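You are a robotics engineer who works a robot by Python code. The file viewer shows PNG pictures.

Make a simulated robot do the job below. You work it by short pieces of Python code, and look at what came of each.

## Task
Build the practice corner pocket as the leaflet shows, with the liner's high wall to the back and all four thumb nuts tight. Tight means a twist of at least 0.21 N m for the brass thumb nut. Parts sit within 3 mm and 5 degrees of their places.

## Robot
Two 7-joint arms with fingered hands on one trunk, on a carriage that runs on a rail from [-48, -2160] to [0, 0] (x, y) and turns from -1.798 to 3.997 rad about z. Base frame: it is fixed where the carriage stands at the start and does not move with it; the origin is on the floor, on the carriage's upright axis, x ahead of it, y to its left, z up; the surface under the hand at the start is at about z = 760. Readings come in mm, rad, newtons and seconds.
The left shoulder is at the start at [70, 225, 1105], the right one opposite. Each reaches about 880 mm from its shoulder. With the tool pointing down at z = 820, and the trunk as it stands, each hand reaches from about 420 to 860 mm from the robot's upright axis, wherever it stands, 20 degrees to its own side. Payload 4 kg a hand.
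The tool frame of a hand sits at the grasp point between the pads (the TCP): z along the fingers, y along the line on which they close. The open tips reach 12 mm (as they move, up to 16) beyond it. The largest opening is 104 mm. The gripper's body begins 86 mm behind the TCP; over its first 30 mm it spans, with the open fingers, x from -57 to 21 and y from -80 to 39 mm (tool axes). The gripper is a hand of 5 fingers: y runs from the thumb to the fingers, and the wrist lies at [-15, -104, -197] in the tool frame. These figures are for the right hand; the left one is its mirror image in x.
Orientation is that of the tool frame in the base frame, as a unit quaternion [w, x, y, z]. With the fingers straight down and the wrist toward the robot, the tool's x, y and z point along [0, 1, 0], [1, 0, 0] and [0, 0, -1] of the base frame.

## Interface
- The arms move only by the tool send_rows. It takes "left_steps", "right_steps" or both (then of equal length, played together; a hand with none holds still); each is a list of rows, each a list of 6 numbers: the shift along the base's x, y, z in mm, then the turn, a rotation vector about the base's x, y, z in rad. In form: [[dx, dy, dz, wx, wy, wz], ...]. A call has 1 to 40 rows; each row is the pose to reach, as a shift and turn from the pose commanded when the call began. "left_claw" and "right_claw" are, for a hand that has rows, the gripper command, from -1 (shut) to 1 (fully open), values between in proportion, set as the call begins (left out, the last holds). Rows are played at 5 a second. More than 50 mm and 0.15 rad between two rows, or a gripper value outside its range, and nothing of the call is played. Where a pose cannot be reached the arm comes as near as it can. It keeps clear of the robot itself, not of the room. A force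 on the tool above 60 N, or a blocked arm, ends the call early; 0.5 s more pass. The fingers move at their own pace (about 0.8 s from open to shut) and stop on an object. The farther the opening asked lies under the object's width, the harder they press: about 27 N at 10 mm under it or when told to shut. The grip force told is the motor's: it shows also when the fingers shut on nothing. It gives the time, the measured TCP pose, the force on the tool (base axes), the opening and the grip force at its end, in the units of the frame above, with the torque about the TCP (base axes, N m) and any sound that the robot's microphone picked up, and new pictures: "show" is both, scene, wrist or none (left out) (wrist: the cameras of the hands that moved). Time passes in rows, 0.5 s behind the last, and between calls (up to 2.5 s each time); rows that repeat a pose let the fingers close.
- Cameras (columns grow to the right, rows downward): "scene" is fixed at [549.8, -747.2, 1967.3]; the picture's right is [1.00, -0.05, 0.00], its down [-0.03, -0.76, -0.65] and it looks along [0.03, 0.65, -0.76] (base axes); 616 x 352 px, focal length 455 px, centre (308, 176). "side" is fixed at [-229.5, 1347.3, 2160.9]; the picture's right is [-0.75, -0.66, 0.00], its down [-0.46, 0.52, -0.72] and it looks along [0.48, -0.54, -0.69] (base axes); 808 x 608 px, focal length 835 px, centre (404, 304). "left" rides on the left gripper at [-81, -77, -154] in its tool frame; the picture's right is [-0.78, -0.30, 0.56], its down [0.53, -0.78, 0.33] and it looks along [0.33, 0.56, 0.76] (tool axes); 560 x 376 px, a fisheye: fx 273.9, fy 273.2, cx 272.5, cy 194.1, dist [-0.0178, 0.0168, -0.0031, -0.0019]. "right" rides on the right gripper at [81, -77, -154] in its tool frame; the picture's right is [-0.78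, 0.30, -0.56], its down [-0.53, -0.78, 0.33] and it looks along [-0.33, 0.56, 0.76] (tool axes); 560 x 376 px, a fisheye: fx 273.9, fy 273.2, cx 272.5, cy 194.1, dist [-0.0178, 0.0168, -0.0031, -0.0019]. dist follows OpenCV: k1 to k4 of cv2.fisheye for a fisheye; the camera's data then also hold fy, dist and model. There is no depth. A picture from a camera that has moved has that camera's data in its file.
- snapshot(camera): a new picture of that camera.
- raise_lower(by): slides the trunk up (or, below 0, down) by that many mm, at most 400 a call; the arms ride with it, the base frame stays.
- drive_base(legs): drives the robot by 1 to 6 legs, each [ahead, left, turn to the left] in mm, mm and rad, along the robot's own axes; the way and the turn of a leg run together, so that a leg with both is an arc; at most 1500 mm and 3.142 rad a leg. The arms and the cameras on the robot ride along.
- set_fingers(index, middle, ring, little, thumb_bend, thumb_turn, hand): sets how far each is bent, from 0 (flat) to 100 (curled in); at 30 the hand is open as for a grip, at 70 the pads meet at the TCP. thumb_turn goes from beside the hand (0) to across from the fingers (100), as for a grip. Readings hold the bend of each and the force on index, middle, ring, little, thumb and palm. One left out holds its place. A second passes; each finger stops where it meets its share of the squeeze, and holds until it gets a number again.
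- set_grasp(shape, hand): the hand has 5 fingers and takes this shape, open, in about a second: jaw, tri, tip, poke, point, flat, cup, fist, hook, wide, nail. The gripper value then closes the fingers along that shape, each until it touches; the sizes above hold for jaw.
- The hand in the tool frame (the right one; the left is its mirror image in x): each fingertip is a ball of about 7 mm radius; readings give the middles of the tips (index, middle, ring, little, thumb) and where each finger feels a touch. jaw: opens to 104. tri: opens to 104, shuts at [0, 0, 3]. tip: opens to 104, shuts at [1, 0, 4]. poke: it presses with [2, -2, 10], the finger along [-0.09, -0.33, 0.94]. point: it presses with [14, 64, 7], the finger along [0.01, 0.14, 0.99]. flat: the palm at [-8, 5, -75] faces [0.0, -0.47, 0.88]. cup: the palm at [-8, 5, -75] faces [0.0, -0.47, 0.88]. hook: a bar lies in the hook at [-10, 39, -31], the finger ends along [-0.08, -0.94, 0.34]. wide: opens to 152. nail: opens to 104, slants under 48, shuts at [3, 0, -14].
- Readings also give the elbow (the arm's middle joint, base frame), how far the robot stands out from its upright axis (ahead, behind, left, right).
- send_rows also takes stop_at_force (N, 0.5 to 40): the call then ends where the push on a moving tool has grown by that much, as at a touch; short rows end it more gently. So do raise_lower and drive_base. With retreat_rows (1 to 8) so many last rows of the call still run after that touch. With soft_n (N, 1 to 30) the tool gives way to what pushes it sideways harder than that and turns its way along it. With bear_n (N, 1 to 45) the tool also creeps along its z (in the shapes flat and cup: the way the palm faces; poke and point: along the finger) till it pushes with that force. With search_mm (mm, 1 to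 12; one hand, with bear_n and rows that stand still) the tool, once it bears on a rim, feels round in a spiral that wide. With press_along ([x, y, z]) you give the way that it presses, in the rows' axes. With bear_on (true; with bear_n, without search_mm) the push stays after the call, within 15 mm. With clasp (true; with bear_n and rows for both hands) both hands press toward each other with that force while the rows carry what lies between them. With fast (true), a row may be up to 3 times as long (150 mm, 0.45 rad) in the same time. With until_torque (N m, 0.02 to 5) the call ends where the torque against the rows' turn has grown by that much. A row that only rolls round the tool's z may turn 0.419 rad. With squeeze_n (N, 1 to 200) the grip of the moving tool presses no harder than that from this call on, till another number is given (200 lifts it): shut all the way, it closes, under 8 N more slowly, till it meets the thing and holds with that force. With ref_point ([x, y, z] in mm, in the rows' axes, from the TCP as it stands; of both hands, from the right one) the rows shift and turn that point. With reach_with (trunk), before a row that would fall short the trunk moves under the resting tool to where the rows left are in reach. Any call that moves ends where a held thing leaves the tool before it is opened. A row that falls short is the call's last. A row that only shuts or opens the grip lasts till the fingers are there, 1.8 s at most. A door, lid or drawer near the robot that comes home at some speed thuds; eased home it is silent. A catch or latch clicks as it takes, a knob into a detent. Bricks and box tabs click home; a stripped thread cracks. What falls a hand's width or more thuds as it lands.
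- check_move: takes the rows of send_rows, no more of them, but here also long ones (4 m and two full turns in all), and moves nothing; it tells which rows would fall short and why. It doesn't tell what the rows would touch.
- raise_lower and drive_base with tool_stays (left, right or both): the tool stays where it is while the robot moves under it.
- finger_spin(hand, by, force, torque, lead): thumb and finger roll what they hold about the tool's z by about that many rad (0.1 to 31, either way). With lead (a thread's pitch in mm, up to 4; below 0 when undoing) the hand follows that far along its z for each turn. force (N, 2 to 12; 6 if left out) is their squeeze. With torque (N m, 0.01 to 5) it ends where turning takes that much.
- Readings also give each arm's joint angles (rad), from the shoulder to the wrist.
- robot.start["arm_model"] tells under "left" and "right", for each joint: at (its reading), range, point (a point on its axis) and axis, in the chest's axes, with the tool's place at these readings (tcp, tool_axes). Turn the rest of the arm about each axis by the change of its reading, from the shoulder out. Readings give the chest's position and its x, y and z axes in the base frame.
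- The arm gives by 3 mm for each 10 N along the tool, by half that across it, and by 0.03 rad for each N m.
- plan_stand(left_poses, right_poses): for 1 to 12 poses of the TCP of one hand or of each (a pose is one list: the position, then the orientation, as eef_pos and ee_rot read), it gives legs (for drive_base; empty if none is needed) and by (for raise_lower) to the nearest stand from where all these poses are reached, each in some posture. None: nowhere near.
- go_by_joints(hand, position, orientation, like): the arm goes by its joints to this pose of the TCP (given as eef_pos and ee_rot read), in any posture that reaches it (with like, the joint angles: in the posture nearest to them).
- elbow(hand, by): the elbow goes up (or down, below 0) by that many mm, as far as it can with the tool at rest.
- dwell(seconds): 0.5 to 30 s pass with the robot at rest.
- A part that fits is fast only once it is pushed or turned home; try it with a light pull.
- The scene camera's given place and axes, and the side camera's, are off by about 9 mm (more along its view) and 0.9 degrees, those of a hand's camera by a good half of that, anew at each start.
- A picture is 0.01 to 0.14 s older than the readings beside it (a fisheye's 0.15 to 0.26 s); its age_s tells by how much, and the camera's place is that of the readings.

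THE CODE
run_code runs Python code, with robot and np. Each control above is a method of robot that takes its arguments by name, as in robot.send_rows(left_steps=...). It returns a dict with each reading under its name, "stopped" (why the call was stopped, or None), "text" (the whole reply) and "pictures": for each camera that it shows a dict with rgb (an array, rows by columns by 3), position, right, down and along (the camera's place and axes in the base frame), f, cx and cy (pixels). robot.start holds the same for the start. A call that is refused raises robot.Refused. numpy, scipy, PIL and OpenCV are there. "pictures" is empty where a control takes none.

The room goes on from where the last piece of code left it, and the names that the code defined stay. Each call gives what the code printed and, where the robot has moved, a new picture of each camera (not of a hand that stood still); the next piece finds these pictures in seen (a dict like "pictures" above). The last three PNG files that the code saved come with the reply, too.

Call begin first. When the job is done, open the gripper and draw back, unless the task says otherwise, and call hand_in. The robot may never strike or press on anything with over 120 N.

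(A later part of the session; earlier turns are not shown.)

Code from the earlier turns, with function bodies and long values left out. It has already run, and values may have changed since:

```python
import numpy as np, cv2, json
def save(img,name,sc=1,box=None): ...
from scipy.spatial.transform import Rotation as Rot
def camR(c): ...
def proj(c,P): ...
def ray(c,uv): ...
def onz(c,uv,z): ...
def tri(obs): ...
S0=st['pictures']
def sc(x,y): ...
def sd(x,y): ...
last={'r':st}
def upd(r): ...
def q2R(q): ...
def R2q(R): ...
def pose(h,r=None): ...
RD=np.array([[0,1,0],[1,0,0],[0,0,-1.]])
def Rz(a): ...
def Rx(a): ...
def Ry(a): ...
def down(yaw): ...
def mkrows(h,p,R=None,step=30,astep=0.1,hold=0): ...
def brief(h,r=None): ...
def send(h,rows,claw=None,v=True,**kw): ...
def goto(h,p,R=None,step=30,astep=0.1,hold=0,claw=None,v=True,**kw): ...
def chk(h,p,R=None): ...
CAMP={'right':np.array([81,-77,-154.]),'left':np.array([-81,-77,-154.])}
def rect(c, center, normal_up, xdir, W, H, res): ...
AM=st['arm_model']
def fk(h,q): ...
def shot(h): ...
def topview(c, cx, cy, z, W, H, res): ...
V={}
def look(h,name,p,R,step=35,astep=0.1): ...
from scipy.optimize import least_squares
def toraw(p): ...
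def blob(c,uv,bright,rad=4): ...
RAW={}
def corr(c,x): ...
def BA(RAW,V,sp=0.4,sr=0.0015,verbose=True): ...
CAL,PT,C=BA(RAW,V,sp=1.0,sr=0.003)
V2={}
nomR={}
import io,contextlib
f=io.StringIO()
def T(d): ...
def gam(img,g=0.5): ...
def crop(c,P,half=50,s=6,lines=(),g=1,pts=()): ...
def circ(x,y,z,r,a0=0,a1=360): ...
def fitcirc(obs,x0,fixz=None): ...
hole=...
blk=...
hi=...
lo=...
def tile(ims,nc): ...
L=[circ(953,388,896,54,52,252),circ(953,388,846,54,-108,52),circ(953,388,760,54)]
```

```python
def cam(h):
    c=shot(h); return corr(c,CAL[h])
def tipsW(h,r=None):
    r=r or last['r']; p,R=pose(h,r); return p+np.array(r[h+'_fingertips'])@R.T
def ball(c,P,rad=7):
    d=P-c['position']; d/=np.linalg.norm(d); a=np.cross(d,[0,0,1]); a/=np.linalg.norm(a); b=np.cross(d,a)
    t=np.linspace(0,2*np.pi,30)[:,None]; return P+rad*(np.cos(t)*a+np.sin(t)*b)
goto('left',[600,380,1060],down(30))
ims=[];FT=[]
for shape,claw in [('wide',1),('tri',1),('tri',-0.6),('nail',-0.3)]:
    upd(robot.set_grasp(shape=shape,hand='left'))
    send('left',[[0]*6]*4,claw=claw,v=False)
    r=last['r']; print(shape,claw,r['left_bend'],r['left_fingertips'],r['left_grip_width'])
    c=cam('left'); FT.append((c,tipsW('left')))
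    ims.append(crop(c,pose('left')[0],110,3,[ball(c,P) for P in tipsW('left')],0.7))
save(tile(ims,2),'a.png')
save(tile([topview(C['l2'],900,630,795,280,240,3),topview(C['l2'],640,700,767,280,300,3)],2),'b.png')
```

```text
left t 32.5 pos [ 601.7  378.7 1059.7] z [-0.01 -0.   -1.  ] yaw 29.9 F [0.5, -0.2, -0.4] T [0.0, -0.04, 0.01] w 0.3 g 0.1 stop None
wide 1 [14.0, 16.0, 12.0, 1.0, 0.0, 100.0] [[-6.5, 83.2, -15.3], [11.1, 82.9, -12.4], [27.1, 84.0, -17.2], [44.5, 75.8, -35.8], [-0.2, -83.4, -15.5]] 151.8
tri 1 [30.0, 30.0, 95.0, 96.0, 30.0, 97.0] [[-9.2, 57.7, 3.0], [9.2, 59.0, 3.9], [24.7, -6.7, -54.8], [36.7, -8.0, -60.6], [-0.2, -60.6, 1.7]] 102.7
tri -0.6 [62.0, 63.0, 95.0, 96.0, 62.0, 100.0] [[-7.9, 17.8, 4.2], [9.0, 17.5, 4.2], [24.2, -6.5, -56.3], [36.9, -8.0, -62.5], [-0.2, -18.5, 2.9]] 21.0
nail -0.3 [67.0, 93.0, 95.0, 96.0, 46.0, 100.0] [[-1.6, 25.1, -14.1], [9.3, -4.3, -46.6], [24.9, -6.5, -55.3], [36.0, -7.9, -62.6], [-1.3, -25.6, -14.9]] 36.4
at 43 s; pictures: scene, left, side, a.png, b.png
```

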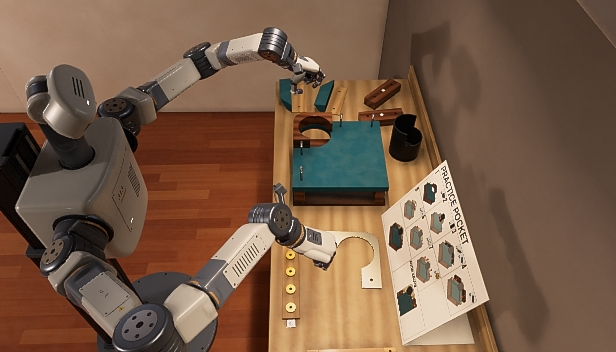

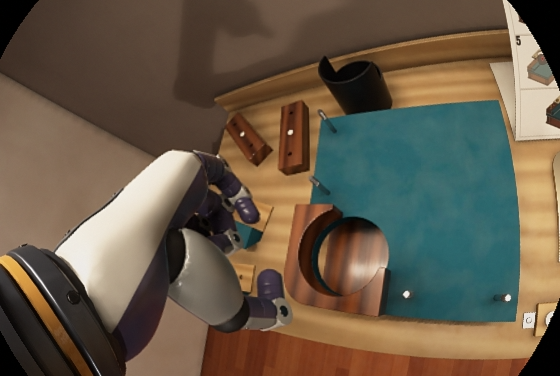

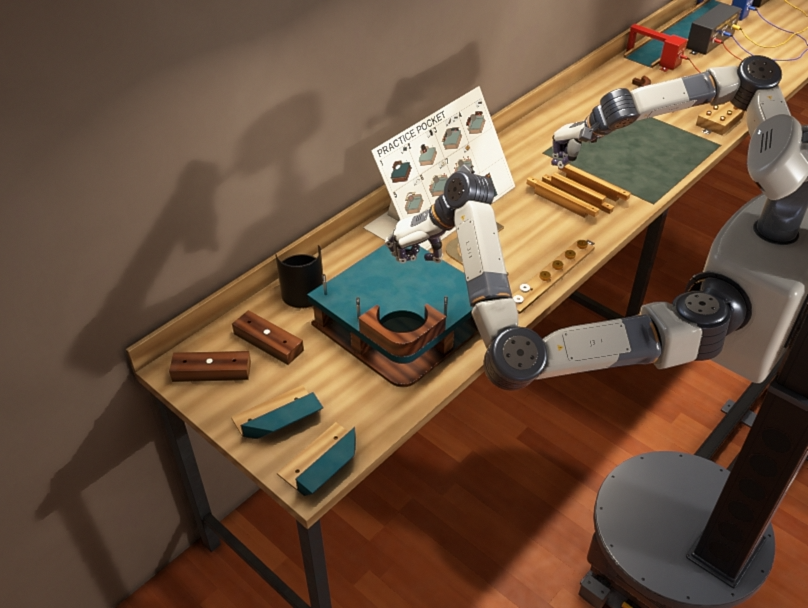

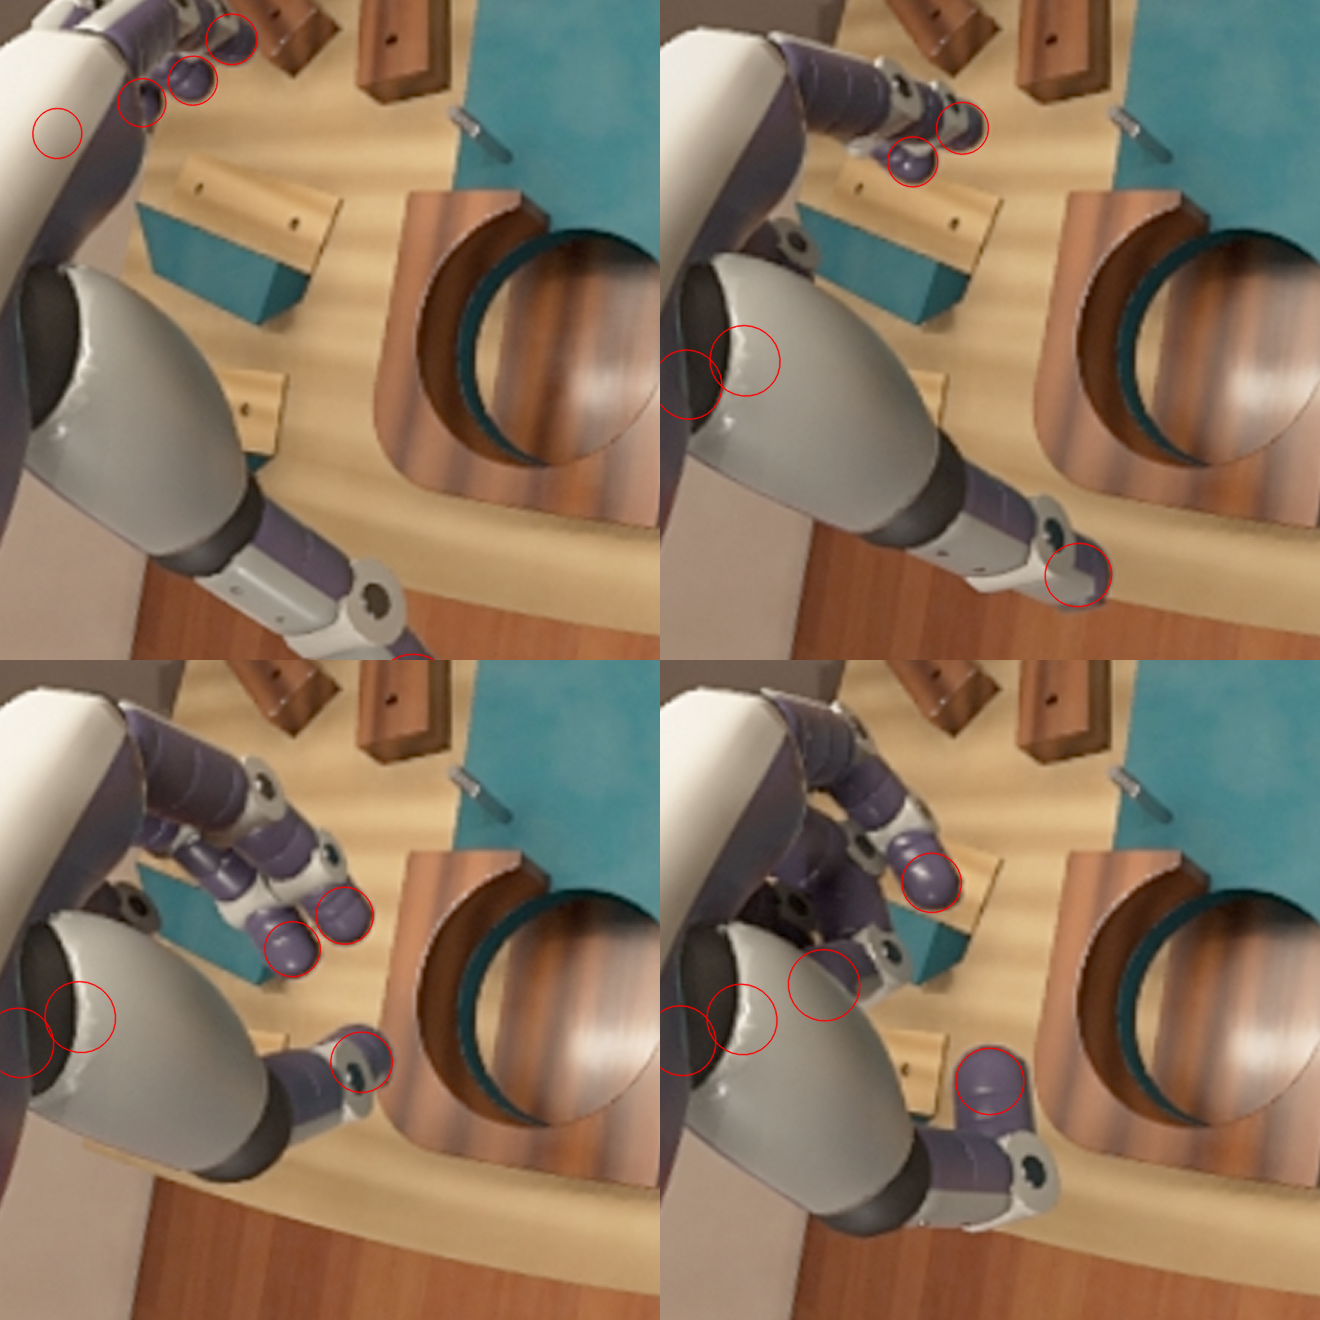

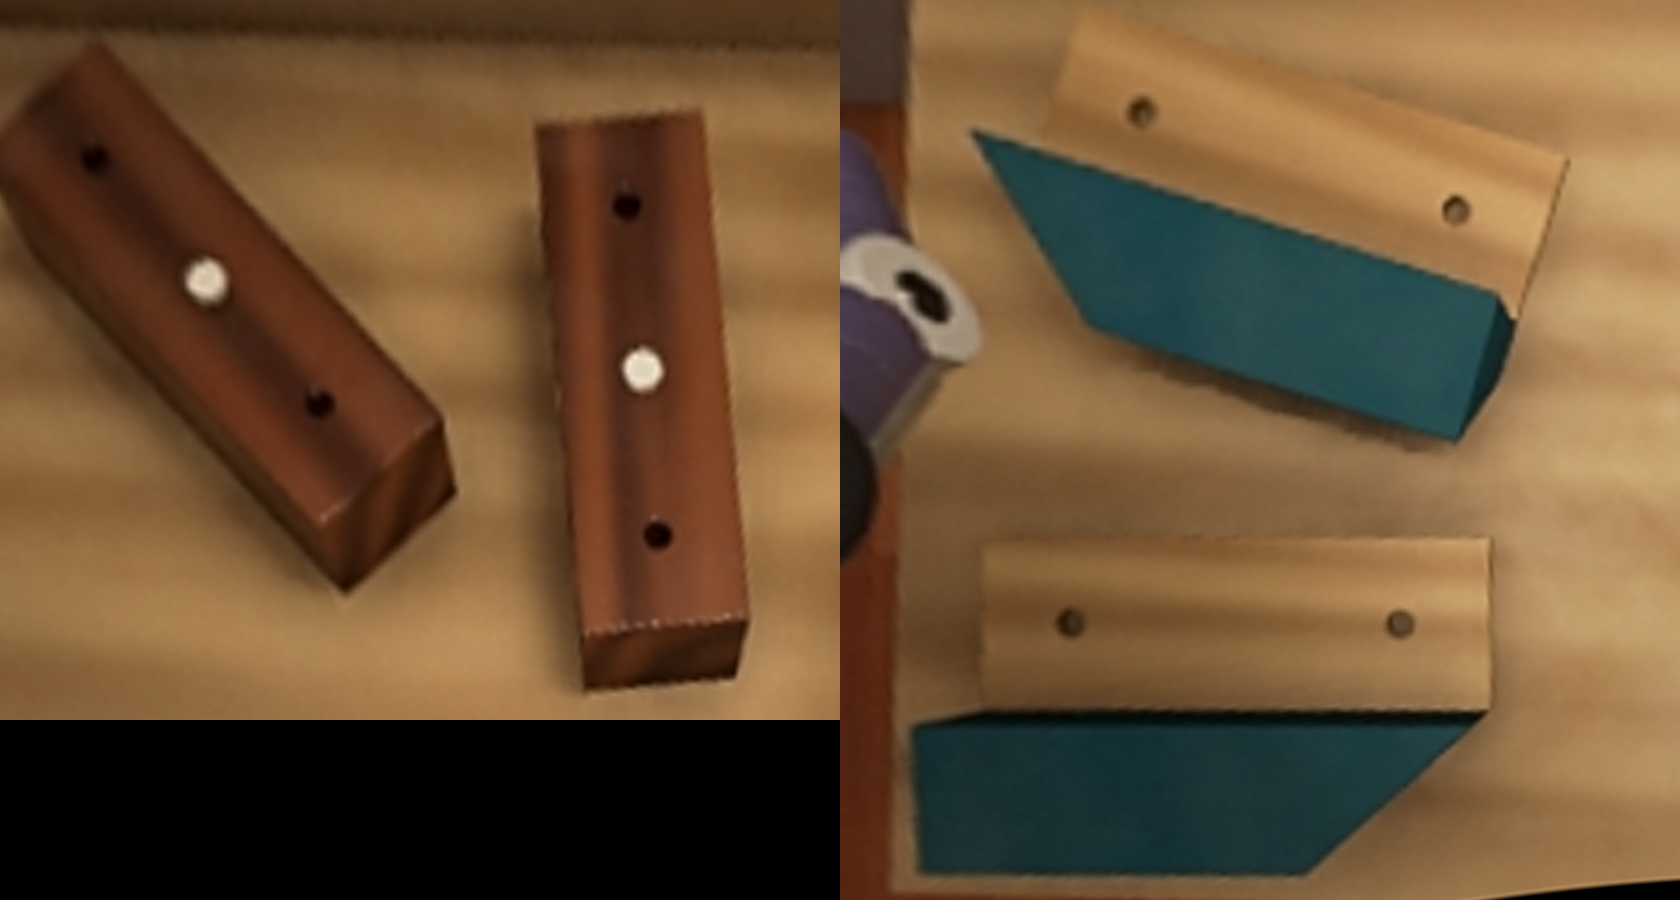

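```python
def ik(h,p,R,head,cz,q0=None,elbow_up=0.0,tries=6,seed=0):
    Rc=Rz(head); pc=Rc.T@(np.array(p,float)-[0,0,cz]); Rt_=Rc.T@R
    lo,hi=np.array(AM[h]['range']).T; rng=np.random.default_rng(seed); sols=[]
    mid=(lo+hi)/2; half=(hi-lo)/2
    for t in range(tries):
        x0=np.array(q0 if (q0 is not None and t==0) else (AM[h]['at'] if t<=1 else lo+(hi-lo)*rng.random(7)))
        x0=np.clip(x0,lo+1e-3,hi-1e-3)
        def res(q):
            a,B,pts=fk(h,q)
            return np.r_[a-pc,200*Rot.from_matrix(B@Rt_.T).as_rotvec(),0.7*((q-mid)/half)**3]
        s=least_squares(res,x0,bounds=(lo,hi),max_nfev=60)
        a,B,pts=fk(h,s.x); e=np.linalg.norm(s.fun[:6]); m=np.min(np.minimum(s.x-lo,hi-s.x))
        sols.append((e,m,s.x,pts@Rc.T+[0,0,cz]))
    sols.sort(key=lambda s:(s[0]>0.5,-s[1] if s[0]<=0.5 else s[0]))
    return sols
def showik(h,p,R,head,cz,n=1,**k):
    for e,m,q,pts in ik(h,p,R,head,cz,**k)[:n]: print('err %.1f margin %.2f'%(e,m),q,'elbow',np.round(pts[3]),'wrist',np.round(pts[5]))
def toolR(yaw,al=0,be=0):
    # al: wrist leans to the left of the finger direction; be: fingers lean forward
    return Rz(yaw)@Rx(-al)@Ry(-be)@RD
LCEN=np.array([952.3,388.7]); aW=np.array([np.cos(np.radians(151.7)),np.sin(np.radians(151.7))])
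Rg=toolR(61.7,20,8); pg=np.r_[LCEN+5*aW,882]
print(Rg,pg+Rg@np.array([15,-104,-197]))
for head in [-35,-45,-52]:
  for cz in [1050,1105]:
    print(head,cz); showik('left',pg,Rg,head,cz,tries=3); showik('left',pg+[-40,-10,150],Rg,head,cz,tries=3); showik('left',[623,394,905],Rz(-19.7)@Rg,head,cz,tries=3)
print(robot.plan_stand(left_poses=[list(pg)+R2q(Rg)])['text'])
```

```text
[[-0.83  0.43  0.36]
 [ 0.45  0.89 -0.04]
 [-0.34  0.13 -0.93]] [ 819.27  312.22 1046.59]
-35 1050
err 0.0 margin 0.37 [ 1.44  1.06 -1.17  0.41  0.68 -1.    1.33] elbow [ 501.  274. 1035.] wrist [ 819.  312. 1047.]
err 0.0 margin 0.57 [ 1.44  1.06 -0.44  0.73  0.14 -1.43  1.08] elbow [ 498.  283. 1044.] wrist [ 779.  302. 1197.]
err 0.0 margin 0.29 [-0.33  0.75  1.24  2.1   0.55 -1.71  0.83] elbow [270. 385. 824.] wrist [ 475.  363. 1070.]
-35 1105
err 0.0 margin 0.31 [ 1.35  1.03 -1.22  0.35  0.75 -0.9   1.38] elbow [ 502.  266. 1069.] wrist [ 819.  312. 1047.]
err 0.0 margin 0.75 [ 1.8   1.26 -1.57  0.83  0.8  -1.26  1.43] elbow [ 467.  336. 1133.] wrist [ 779.  302. 1197.]
err 0.0 margin 0.32 [ 1.16  2.25 -1.53  2.1   0.75 -0.8   1.86] elbow [ 197.  475. 1184.] wrist [ 475.  363. 1070.]
-45 1050
err 0.0 margin 0.56 [ 0.88  1.23 -0.11  0.59  0.25 -1.11  1.18] elbow [507. 263. 992.] wrist [ 819.  312. 1047.]
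err 0.0 margin 0.54 [ 1.15  1.28 -0.09  0.83  0.12 -1.47  1.02] elbow [ 508.  270. 1028.] wrist [ 779.  302. 1197.]
err 0.0 margin 0.04 [ 1.77  2.53 -1.51  2.08  0.94 -1.17  1.26] elbow [173. 444. 999.] wrist [ 475.  363. 1070.]
-45 1105
err 0.0 margin 0.52 [ 0.75  1.16  0.06  0.56  0.16 -1.02  1.2 ] elbow [ 505.  255. 1020.] wrist [ 819.  312. 1047.]
err 0.0 margin 0.62 [ 0.71  1.4  -0.04  0.92  0.42 -1.39  1.23] elbow [ 483.  309. 1073.] wrist [ 779.  302. 1197.]
err 0.0 margin 0.07 [ 1.05  2.49 -1.65  2.08  0.71 -0.59  1.96] elbow [ 206.  425. 1232.] wrist [ 475.  363. 1070.]
-52 1050
err 0.0 margin 0.59 [ 0.32  1.36  0.35  0.62  0.37 -1.09  1.18] elbow [507. 259. 996.] wrist [ 819.  312. 1047.]
err 0.0 margin 0.62 [ 1.58  1.62 -0.95  0.85  0.55 -1.39  1.17] elbow [ 488.  293. 1062.] wrist [ 779.  302. 1197.]
err 0.0 margin 0.06 [-0.51  2.5  -1.78  2.04  2.09  0.86  1.58] elbow [ 468.  121. 1280.] wrist [ 475.  363. 1070.]
-52 1105
err 0.0 margin 0.55 [ 0.34  1.24  0.51  0.59  0.18 -1.02  1.15] elbow [ 507.  243. 1015.] wrist [ 819.  312. 1047.]
err 0.0 margin 0.76 [ 1.28  1.73 -1.03  0.94  0.81 -1.24  1.37] elbow [ 467.  318. 1126.] wrist [ 779.  302. 1197.]
err 0.0 margin 0.17 [-0.38  2.39 -1.72  2.04  2.26  0.8   1.32] elbow [ 467.  168. 1324.] wrist [ 475.  363. 1070.]
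legs: None
by: None
at 43 s; pictures: scene, side
```

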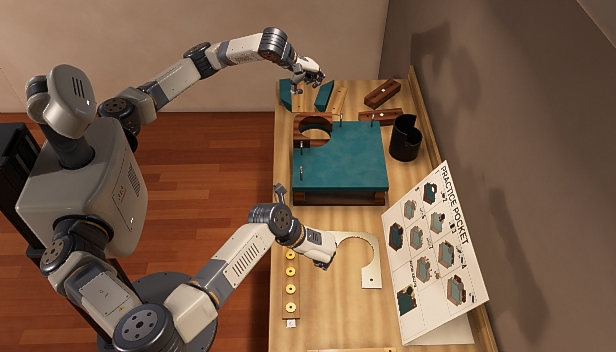

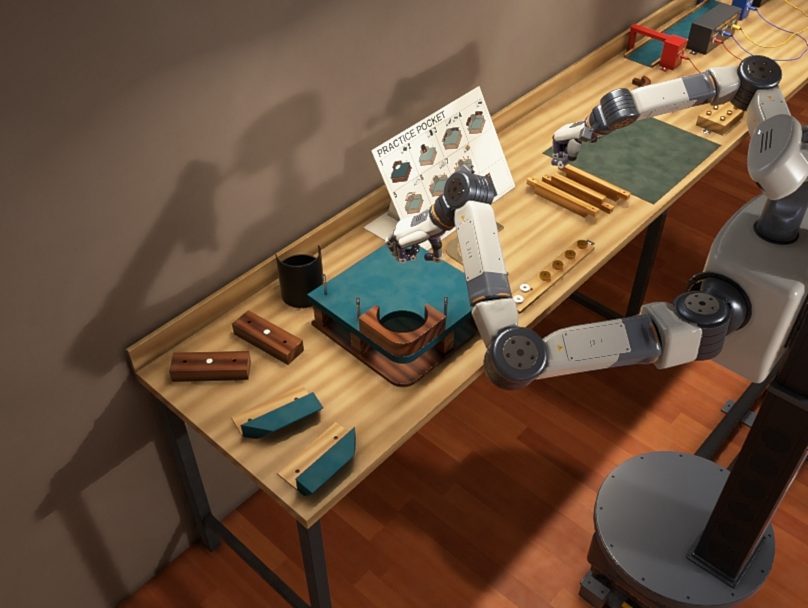

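```python
goto('right',[480,-230,1130],RD,step=40)
upd(robot.set_grasp(shape='tri',hand='left'))
goto('left',[720,380,1060],toolR(45,10,5),step=40)
r=upd(robot.drive_base(legs=[[0,0,float(np.radians(-42))]],tool_stays='left'))
def state():
    r=last['r']; print('base',r['robot x, y, heading'],'deg %.1f'%np.degrees(r['robot x, y, heading'][2]),'chest',r['chest position'],'stop',r['stopped'])
    for h in['left','right']: print('  ',h,r[h+'_eef_pos'],'q',r[h+'_joint angles'],'elb',r[h+'_elbow'])
state()
chk('left',pg+[0,0,60],Rg); chk('left',pg,Rg)
r=upd(robot.set_fingers(hand='left',index=20,middle=20,thumb_bend=15)); print(r['left_fingertips'],r['left_bend'],r['left_grip_width'])
```

```text
right t 44.2 pos [ 480.3 -227.7 1133.5] z [ 0.   -0.01 -1.  ] yaw 0.3 F [0.4, 1.1, -0.6] T [-0.01, 0.01, -0.02] w 0.1 g 0.0 stop None
left t 46.5 pos [ 718.9  380.9 1059.8] z [ 0.19 -0.06 -0.98] yaw 46.2 F [-0.2, -0.4, 0.1] T [0.01, -0.03, 0.0] w 98.1 g 0.1 stop None
base [0.1, 3.5, -0.715] deg -41.0 chest [0.2, 0.3, 1109.3] stop None
   left [713.0, 393.2, 1058.3] q [1.379, 2.032, -1.087, 1.693, 1.072, -1.447, 1.227] elb [306.4, 444.0, 1145.7]
   right [211.6, -487.1, 1133.3] q [2.363, 1.016, -1.772, 2.046, -1.536, 1.471, -2.128] elb [-169.2, -517.8, 1247.8]
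every row is in reach
left fingertips at the last pose, as now bent (base frame): [[979.0, 437.0, 948.0], [966.0, 448.0, 943.0], [903.0, 399.0, 984.0], [891.0, 403.0, 987.0], [922.0, 339.0, 933.0]]
every row is in reach
left fingertips at the last pose, as now bent (base frame): [[979.0, 437.0, 888.0], [966.0, 448.0, 883.0], [903.0, 399.0, 924.0], [891.0, 403.0, 927.0], [922.0, 339.0, 873.0]]
[[-7.1, 70.4, -2.6], [10.9, 75.7, 1.6], [24.9, -6.5, -55.3], [36.0, -7.9, -62.6], [0.9, -71.7, -2.3]] [22.0, 20.0, 95.0, 96.0, 18.0, 97.0] 126.1
at 54 s; pictures: scene, right, left, side
```

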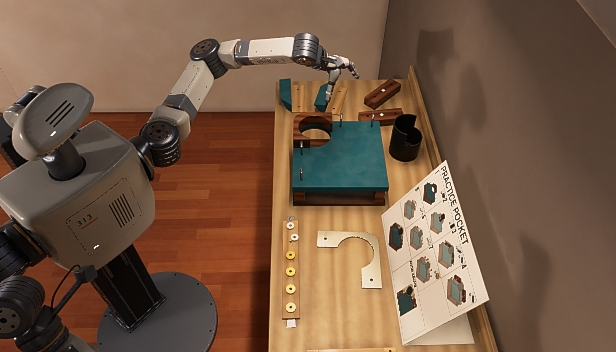

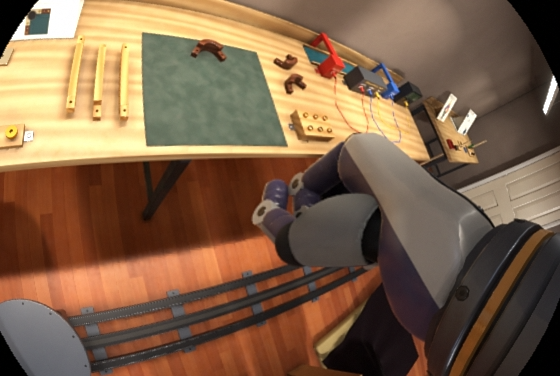

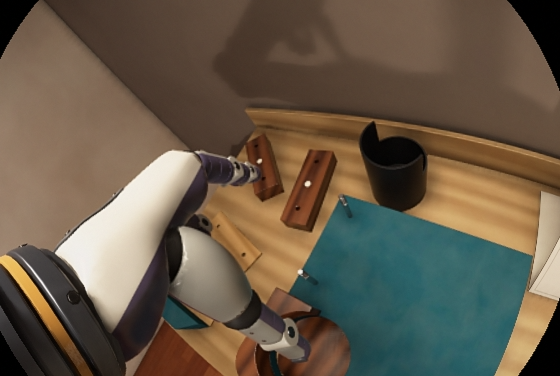

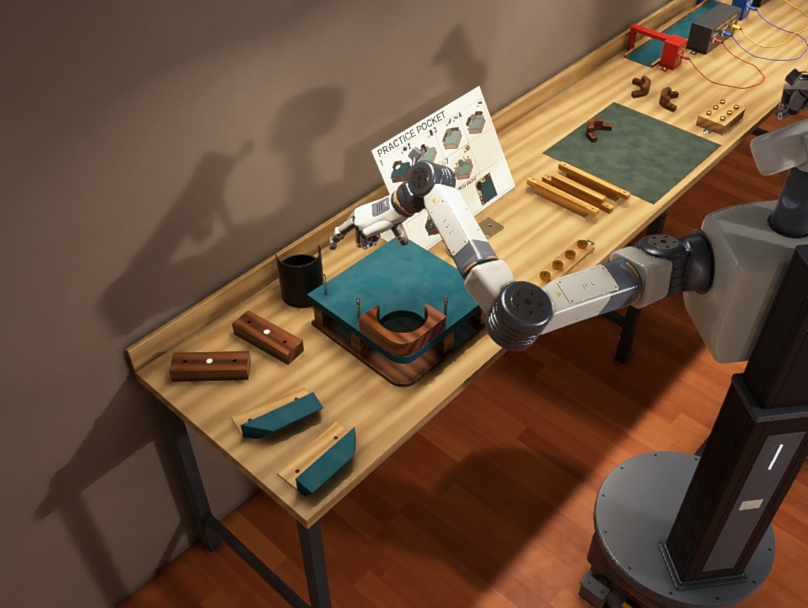

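```python
c=cam('left')
def overlay(c,lines=(),pts=(),s=2.5,g=1):
    im=cv2.resize(c['rgb'],None,fx=s,fy=s,interpolation=cv2.INTER_CUBIC)
    if g!=1: im=gam(im,g)
    for L in lines:
        q=(proj(c,L)+0.5)*s-0.5; cv2.polylines(im,[np.round(q*8).astype(np.int32)],False,(255,0,0),1,cv2.LINE_AA,3)
    for p in pts:
        q=((proj(c,p)+0.5)*s-0.5)[0]; cv2.drawMarker(im,tuple(int(round(a)) for a in q),(0,255,0),cv2.MARKER_CROSS,9,1)
    return im
def liner(x,y,zt,a):
    return [circ(x,y,zt,53,a-101,a+101),circ(x,y,zt-50,53,a+101,a+259),circ(x,y,zt-136,53)]
save(overlay(c,liner(*LCEN,896,151.7),list(PT.values()),3,0.7)[250:1000,650:1680],'a.png')
for n in ['dot1','dot2']:
    uv=proj(c,PT[n])[0]; b=blob(c,uv,True,5); print(n,b-uv,onz(c,b,PT[n][2])-PT[n])
```

```text
dot1 [-0.03  0.15] [-0.34 -0.1   0.  ]
dot2 [0.02 0.18] [-0.45 -0.36  0.  ]
at 54 s; pictures: a.png
```

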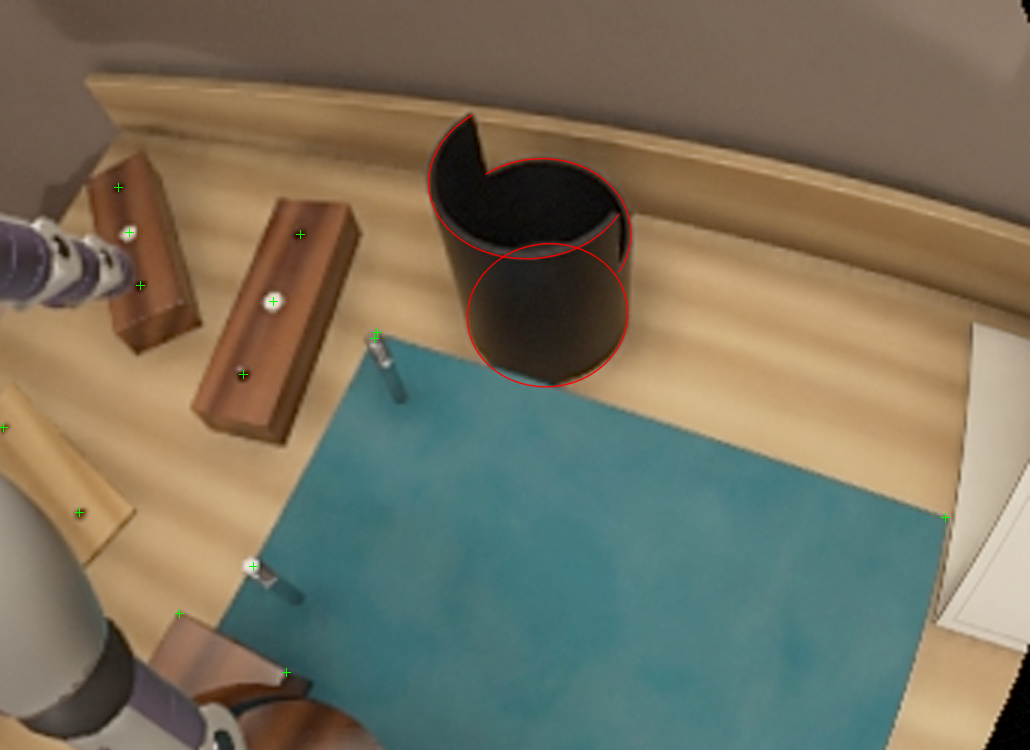

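```python
Rg=toolR(61.7,20,6); pg=np.r_[LCEN+4*aW,880]
goto('left',pg+[-15,-5,70],Rg,step=25)
goto('left',pg+[0,0,42],Rg,step=10,hold=2)
c=cam('left'); state(); print(tipsW('left'))
save(overlay(c,liner(*LCEN,896,151.7)+[ball(c,P) for P in tipsW('left')[[0,1,4]]],[],2.5,0.6),'a.png')
```

```text
left t 56.2 pos [932.7 386.7 951.5] z [ 0.35 -0.07 -0.94] yaw 63.8 F [0.0, 0.6, 0.0] T [-0.02, 0.01, -0.01] w 129.0 g 0.0 stop None
left t 57.6 pos [949.1 390.6 921.1] z [ 0.35 -0.07 -0.94] yaw 63.8 F [0.6, 0.4, 0.1] T [0.02, 0.0, 0.0] w 129.0 g 0.0 stop None
base [0.1, 3.5, -0.715] deg -41.0 chest [0.1, 0.3, 1109.3] stop None
   left [949.1, 390.6, 921.1] q [1.318, 1.236, -1.115, 0.482, 0.771, -0.986, 1.325] elb [503.9, 279.2, 1087.8]
   right [211.5, -487.0, 1133.4] q [2.363, 1.014, -1.772, 2.046, -1.536, 1.471, -2.128] elb [-172.1, -517.8, 1246.6]
[[985.77 452.8  934.83]
 [973.85 462.95 923.35]
 [906.38 399.62 963.69]
 [894.03 403.8  966.6 ]
 [916.09 327.12 915.88]]
at 58 s; pictures: scene, left, side, a.png
```

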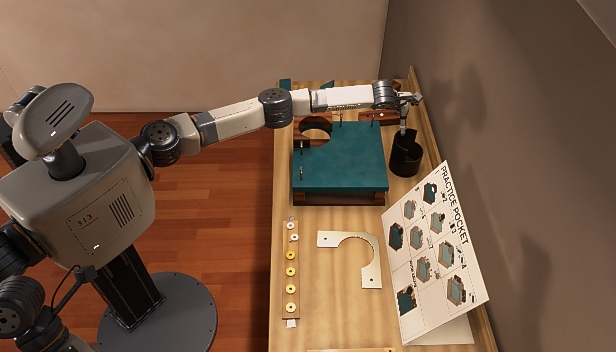

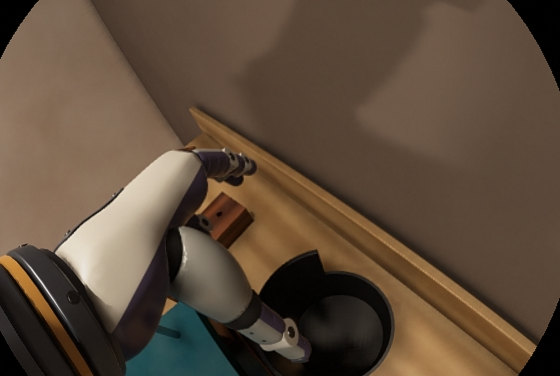

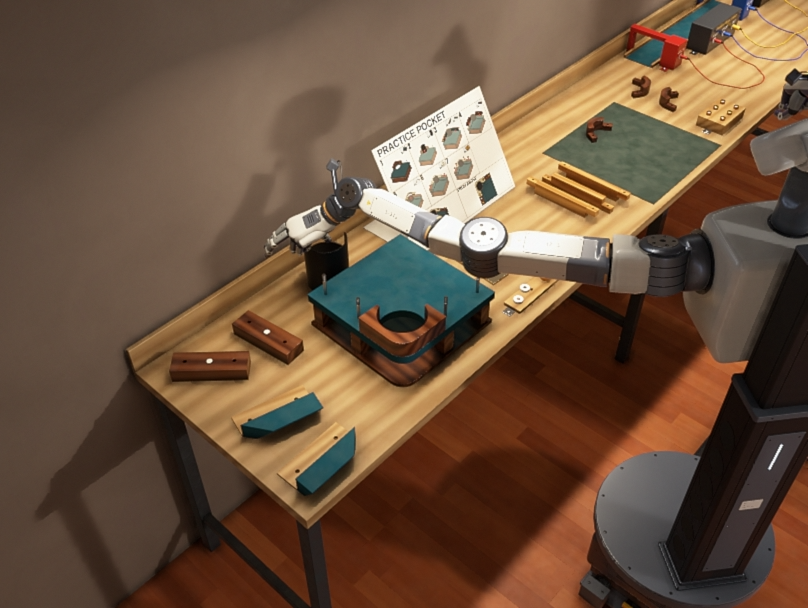

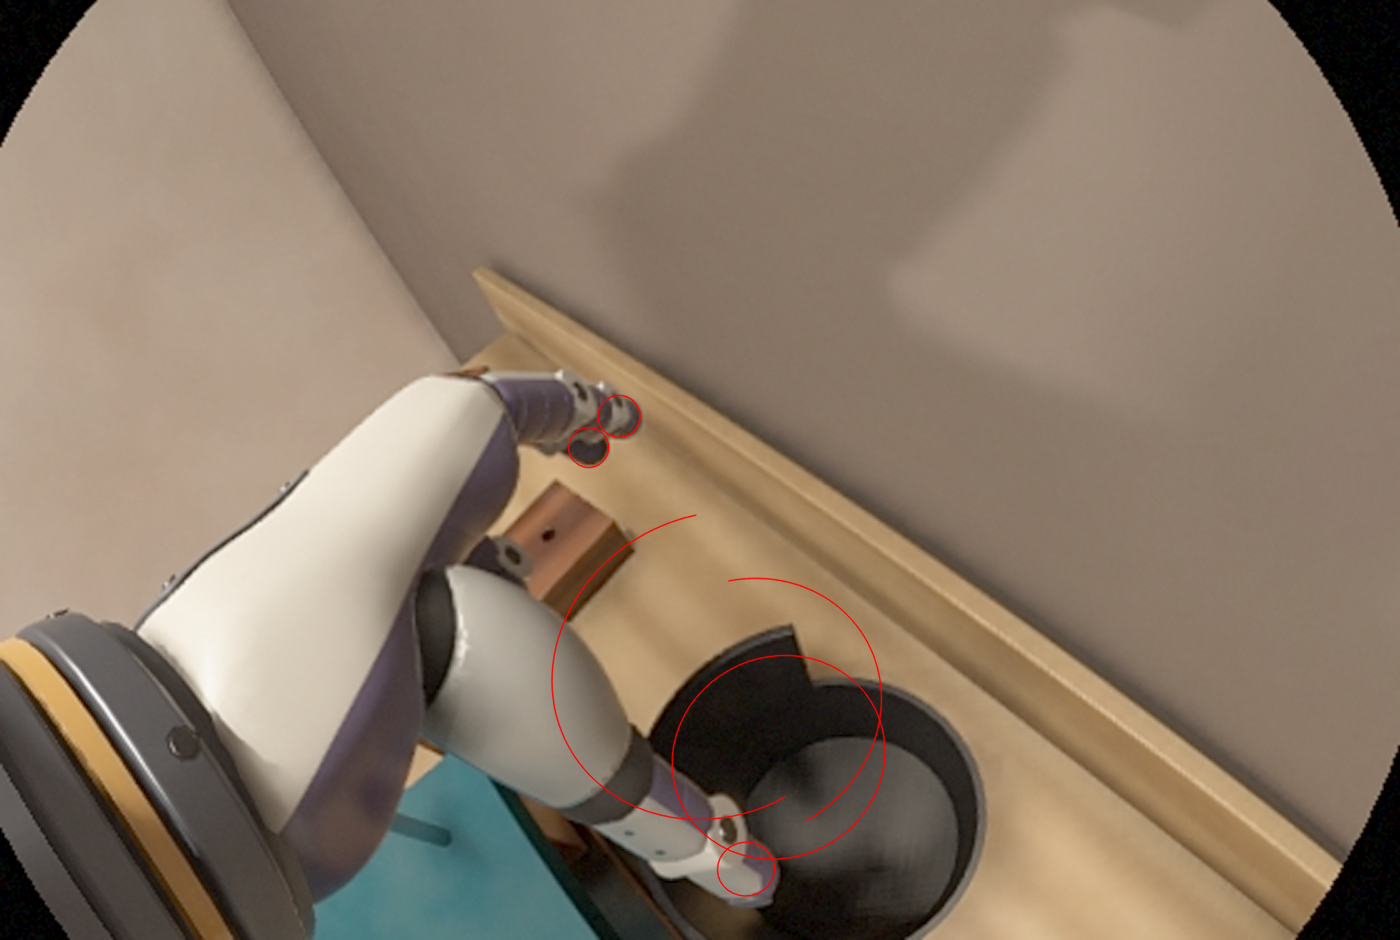

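```python
V['m0']=c
print(last['r']['text'][-300:])
s1=robot.snapshot(camera='side')['pictures']['side']
goto('left',pg+[-10,0,90],Rg,step=20,hold=3)
V['m1']=cam('left')
goto('left',[800,330,1010],toolR(40,10,5),step=30,hold=4)
V['m2']=cam('left')
s2=robot.snapshot(camera='side')['pictures']['side']
save(tile([cv2.resize(s['rgb'][200:420,160:420],None,fx=2.2,fy=2.2) for s in [S0['side'],s1,s2]],3),'a.png')
save(overlay(V['m1'],[],[],2.5,0.6),'b.png')
save(overlay(V['m2'],[],list(PT.values()),2.5,0.6),'c.png')
```

```text
low a turn about the tool's z of: [0.698, -0.175]
trunk travel left (down, up): [-605.0, 335.0]
robot x, y, heading: [0.1, 3.5, -0.715]
stands out: [1619.0, 238.0, 998.0, 1911.0]
chest position: [0.1, 0.3, 1109.3]
chest axes: [[0.7546, -0.6562, 0.0002], [0.6562, 0.7546, 0.0], [-0.0002, 0.0001, 1.0]]
left t 58.8 pos [938.2 388.7 969.7] z [ 0.35 -0.07 -0.94] yaw 63.8 F [0.2, 0.9, 0.1] T [-0.01, 0.01, 0.01] w 129.0 g 0.0 stop None
left t 61.1 pos [ 801.3  331.6 1009.6] z [ 0.18 -0.08 -0.98] yaw 40.7 F [-0.1, 0.3, 0.0] T [-0.01, -0.04, 0.0] w 129.0 g 0.0 stop None
at 61 s; pictures: scene, left, side, a.png, b.png, c.png
```

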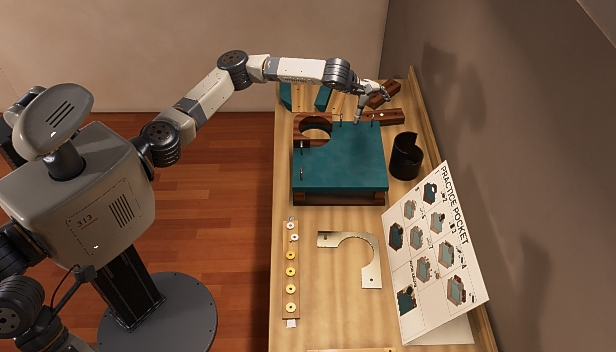

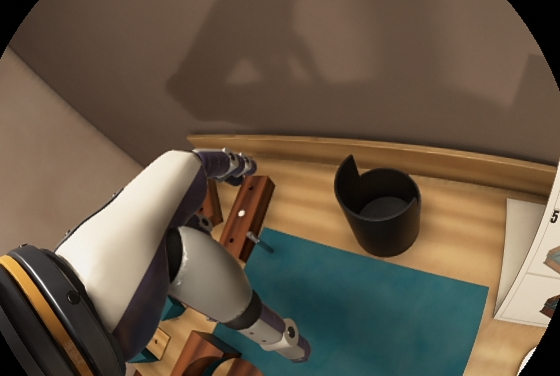

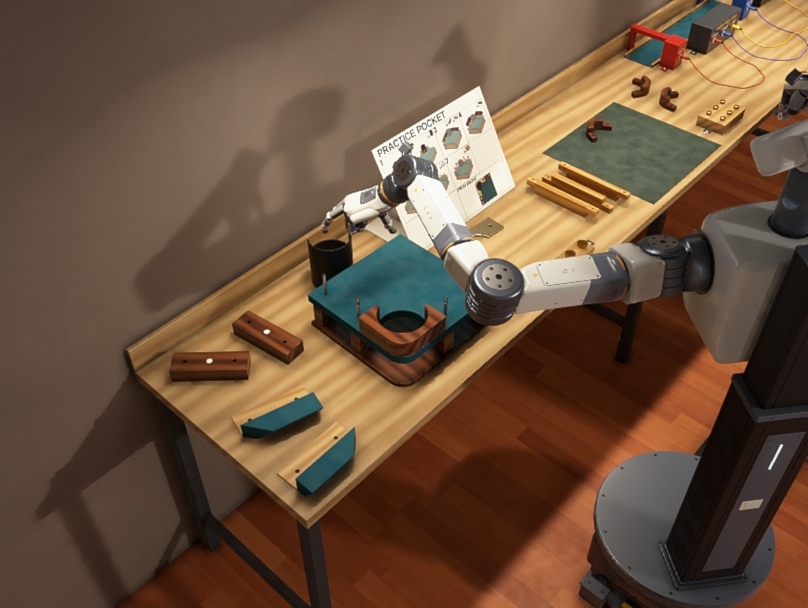

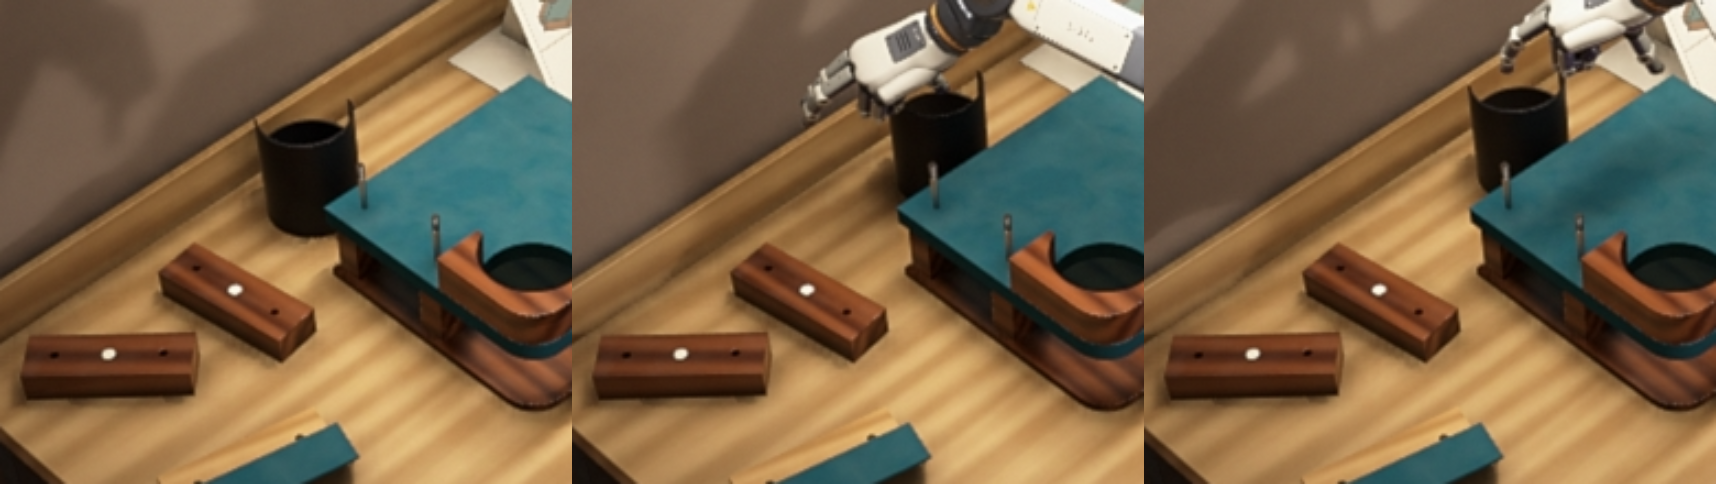

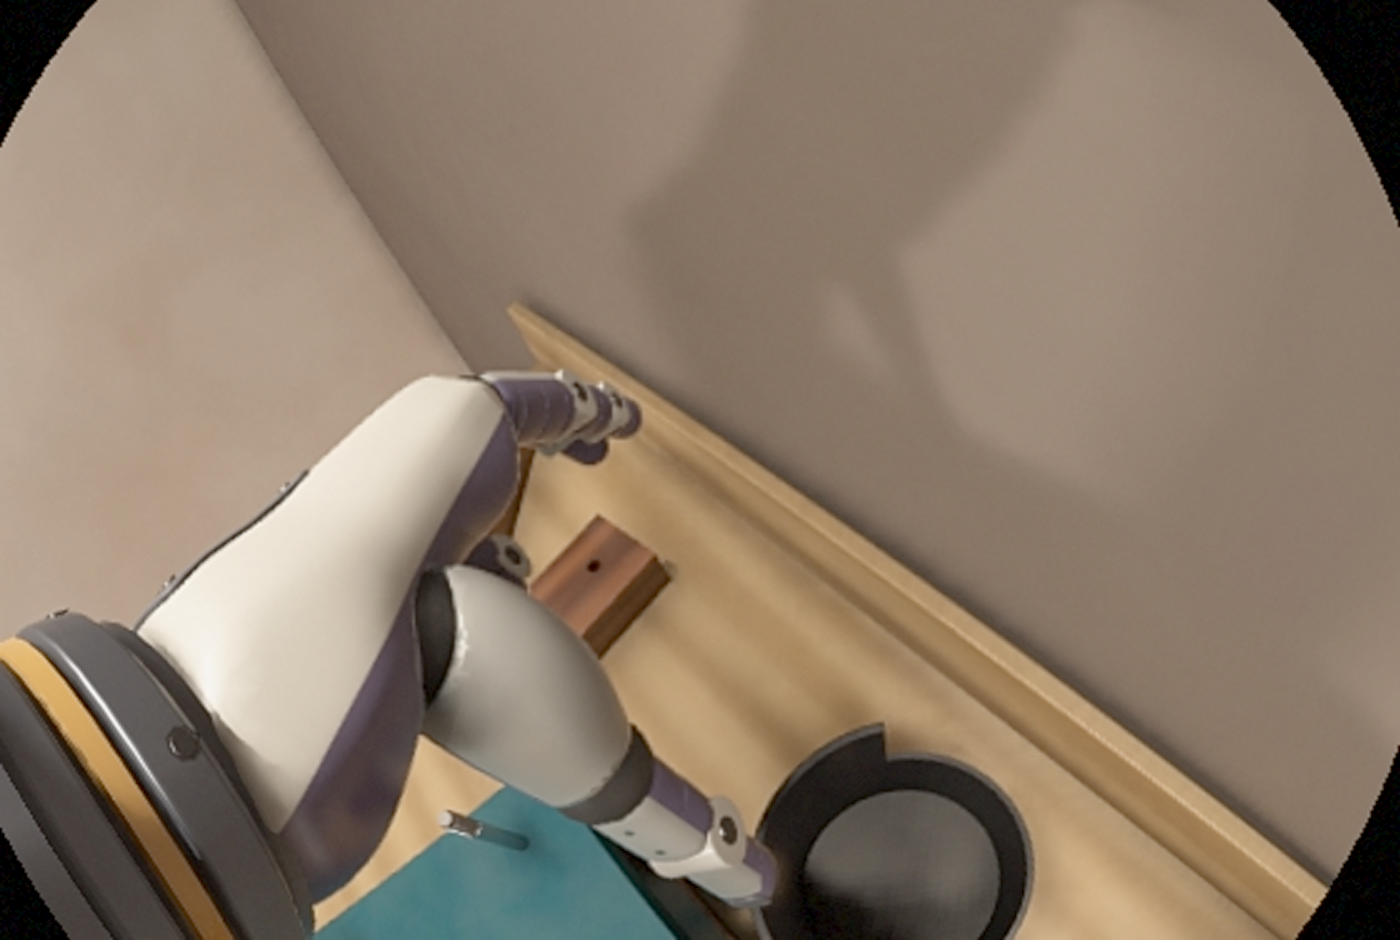

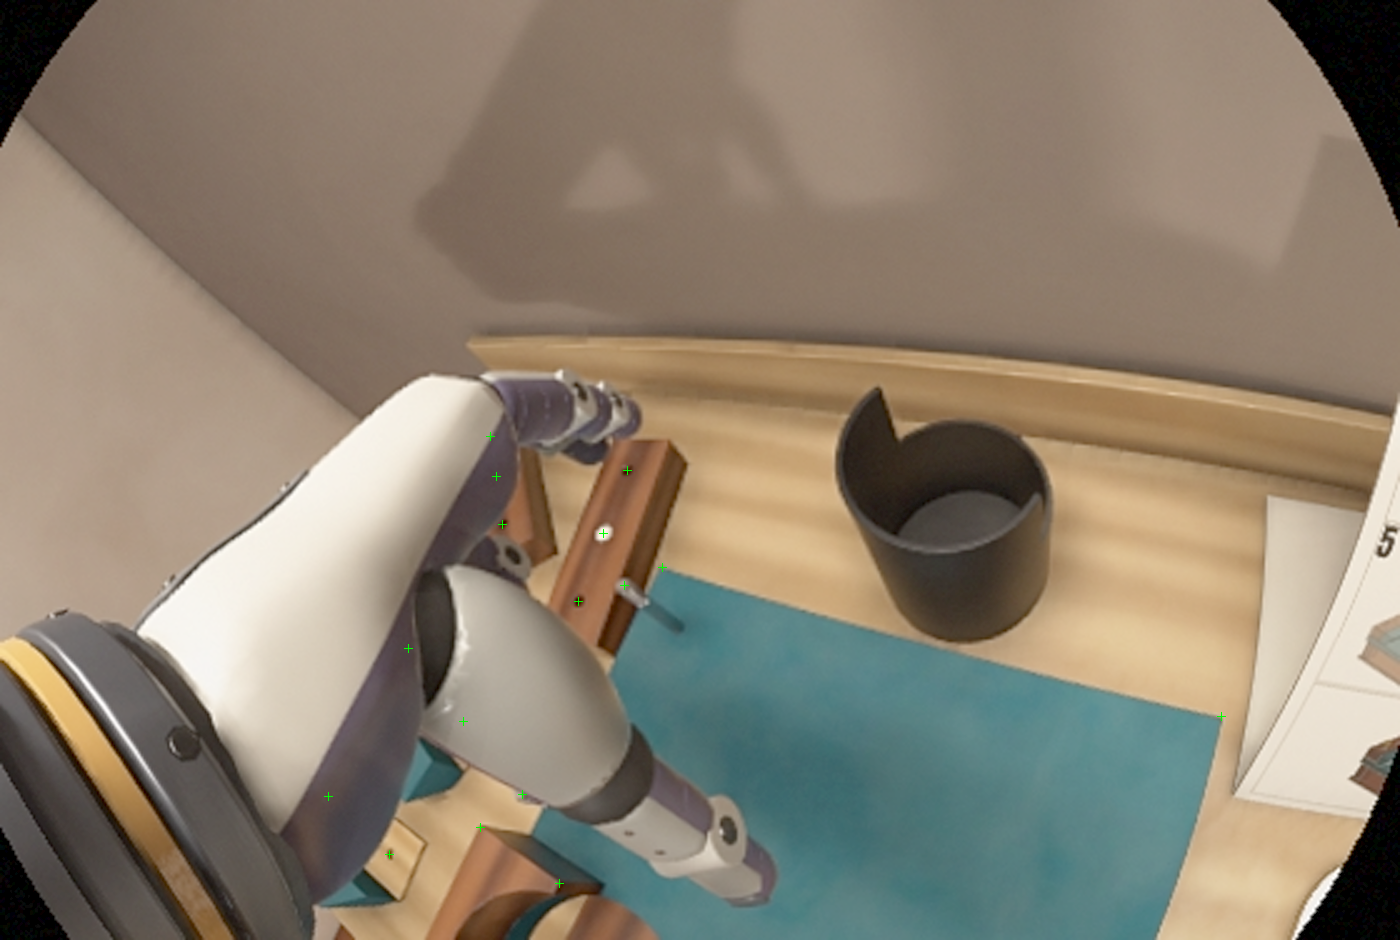

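```python
def fitliner(c,hi,lo,bot,t1,t2,x0,s=2.5):
    f=lambda p:(np.array(p,float)+0.5)/s-0.5
    def res(x):
        o=[np.hypot(*(onz(c,f(p),896)[:2]-x[:2]))-53 for p in hi]+[np.hypot(*(onz(c,f(p),846)[:2]-x[:2]))-53 for p in lo]+[np.hypot(*(onz(c,f(p),760)[:2]-x[:2]))-53 for p in bot]
        return o
    r=least_squares(res,x0); a=[np.degrees(np.arctan2(*(onz(c,f(t),896)[:2]-r.x)[::-1])) for t in (t1,t2)]
    print(r.x,r.fun,a); return r.x,a
x,a=fitliner(V['m2'],[(836,462),(862,524),(940,555),(1010,537),(852,412)],[(960,419),(1020,439),(1052,500)],[(965,641),(1030,610),(915,625)],(878,387),(1042,494),[945,320])
r=upd(robot.dwell(seconds=2)); print(r['text'])
c=cam('left')
d=np.abs(c['rgb'].astype(int)-V['m2']['rgb']).sum(2); print(d[140:270,325:430].max(),d[140:270,325:430].mean())
save(crop(c,[x[0],x[1],840],70,6,liner(x[0],x[1],896,(a[0]+a[1]%360)/2),0.5),'a.png')
```

```text
[937.25 299.75] [ 0.39  0.18  1.29  3.02  1.18 -0.09 -0.47  0.29 -2.02 -1.13 -1.41] [np.float64(51.2249816467891), np.float64(-108.1590038505533)]
time: 63.1
left_eef_pos: [801.4, 331.5, 1009.7]
left_ee_rot: [0.098, 0.418, 0.903, 0.003]
left_force: [0.1, -0.1, -0.1]
left_mean force: [0.05, 0.06, 0.04]
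left_ft_torque: [0.04, 0.02, -0.01]
left_grip_width: 129.0
left_gripper_force: 0.1
left_shape: fingers
left_bend: [21.0, 20.0, 95.0, 96.0, 18.0, 97.0]
left_finger forces: [0.0, 0.0, 0.0, 0.1, 0.0, 0.1]
left_fingertips: [[-7.4, 73.0, -4.3], [10.9, 75.7, 1.6], [24.9, -6.5, -55.3], [36.0, -7.9, -62.6], [0.9, -71.7, -2.3]]
left_joint angles: [1.346, 1.772, -1.152, 1.492, 0.99, -1.325, 1.225]
left_elbow: [386.2, 409.7, 1127.5]
right_eef_pos: [211.7, -487.1, 1133.3]
right_ee_rot: [0.0, 0.909, 0.417, -0.004]
right_force: [0.7, 0.1, -0.3]
right_mean force: [-0.12, -0.02, -0.04]
right_ft_torque: [-0.04, -0.01, -0.01]
right_grip_width: 0.1
right_gripper_force: 0.0
right_shape: fist
right_bend: [100.0, 100.0, 100.0, 100.0, 85.0, 84.0]
right_finger forces: [0.0, 0.1, 0.0, 0.0, 0.1, 0.0]
right_fingertips: [[5.1, -6.3, -58.1], [-10.6, -6.8, -56.5], [-25.6, -10.2, -63.2], [-36.6, -10.0, -66.3], [19.7, 18.0, -18.6]]
right_joint angles: [2.365, 1.014, -1.77, 2.044, -1.532, 1.473, -2.129]
right_elbow: [-173.0, -516.4, 1244.9]
trunk travel left (down, up): [-605.0, 335.0]
robot x, y, heading: [0.1, 3.5, -0.715]
stands out: [1619.0, 238.0, 863.0, 1911.0]
chest position: [0.1, 0.2, 1107.8]
chest axes: [[0.7546, -0.6562, 0.0], [0.6562, 0.7546, 0.0], [0.0, 0.0, 1.0]]
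144 9.704029304029303
at 63 s; pictures: scene, side, a.png
```

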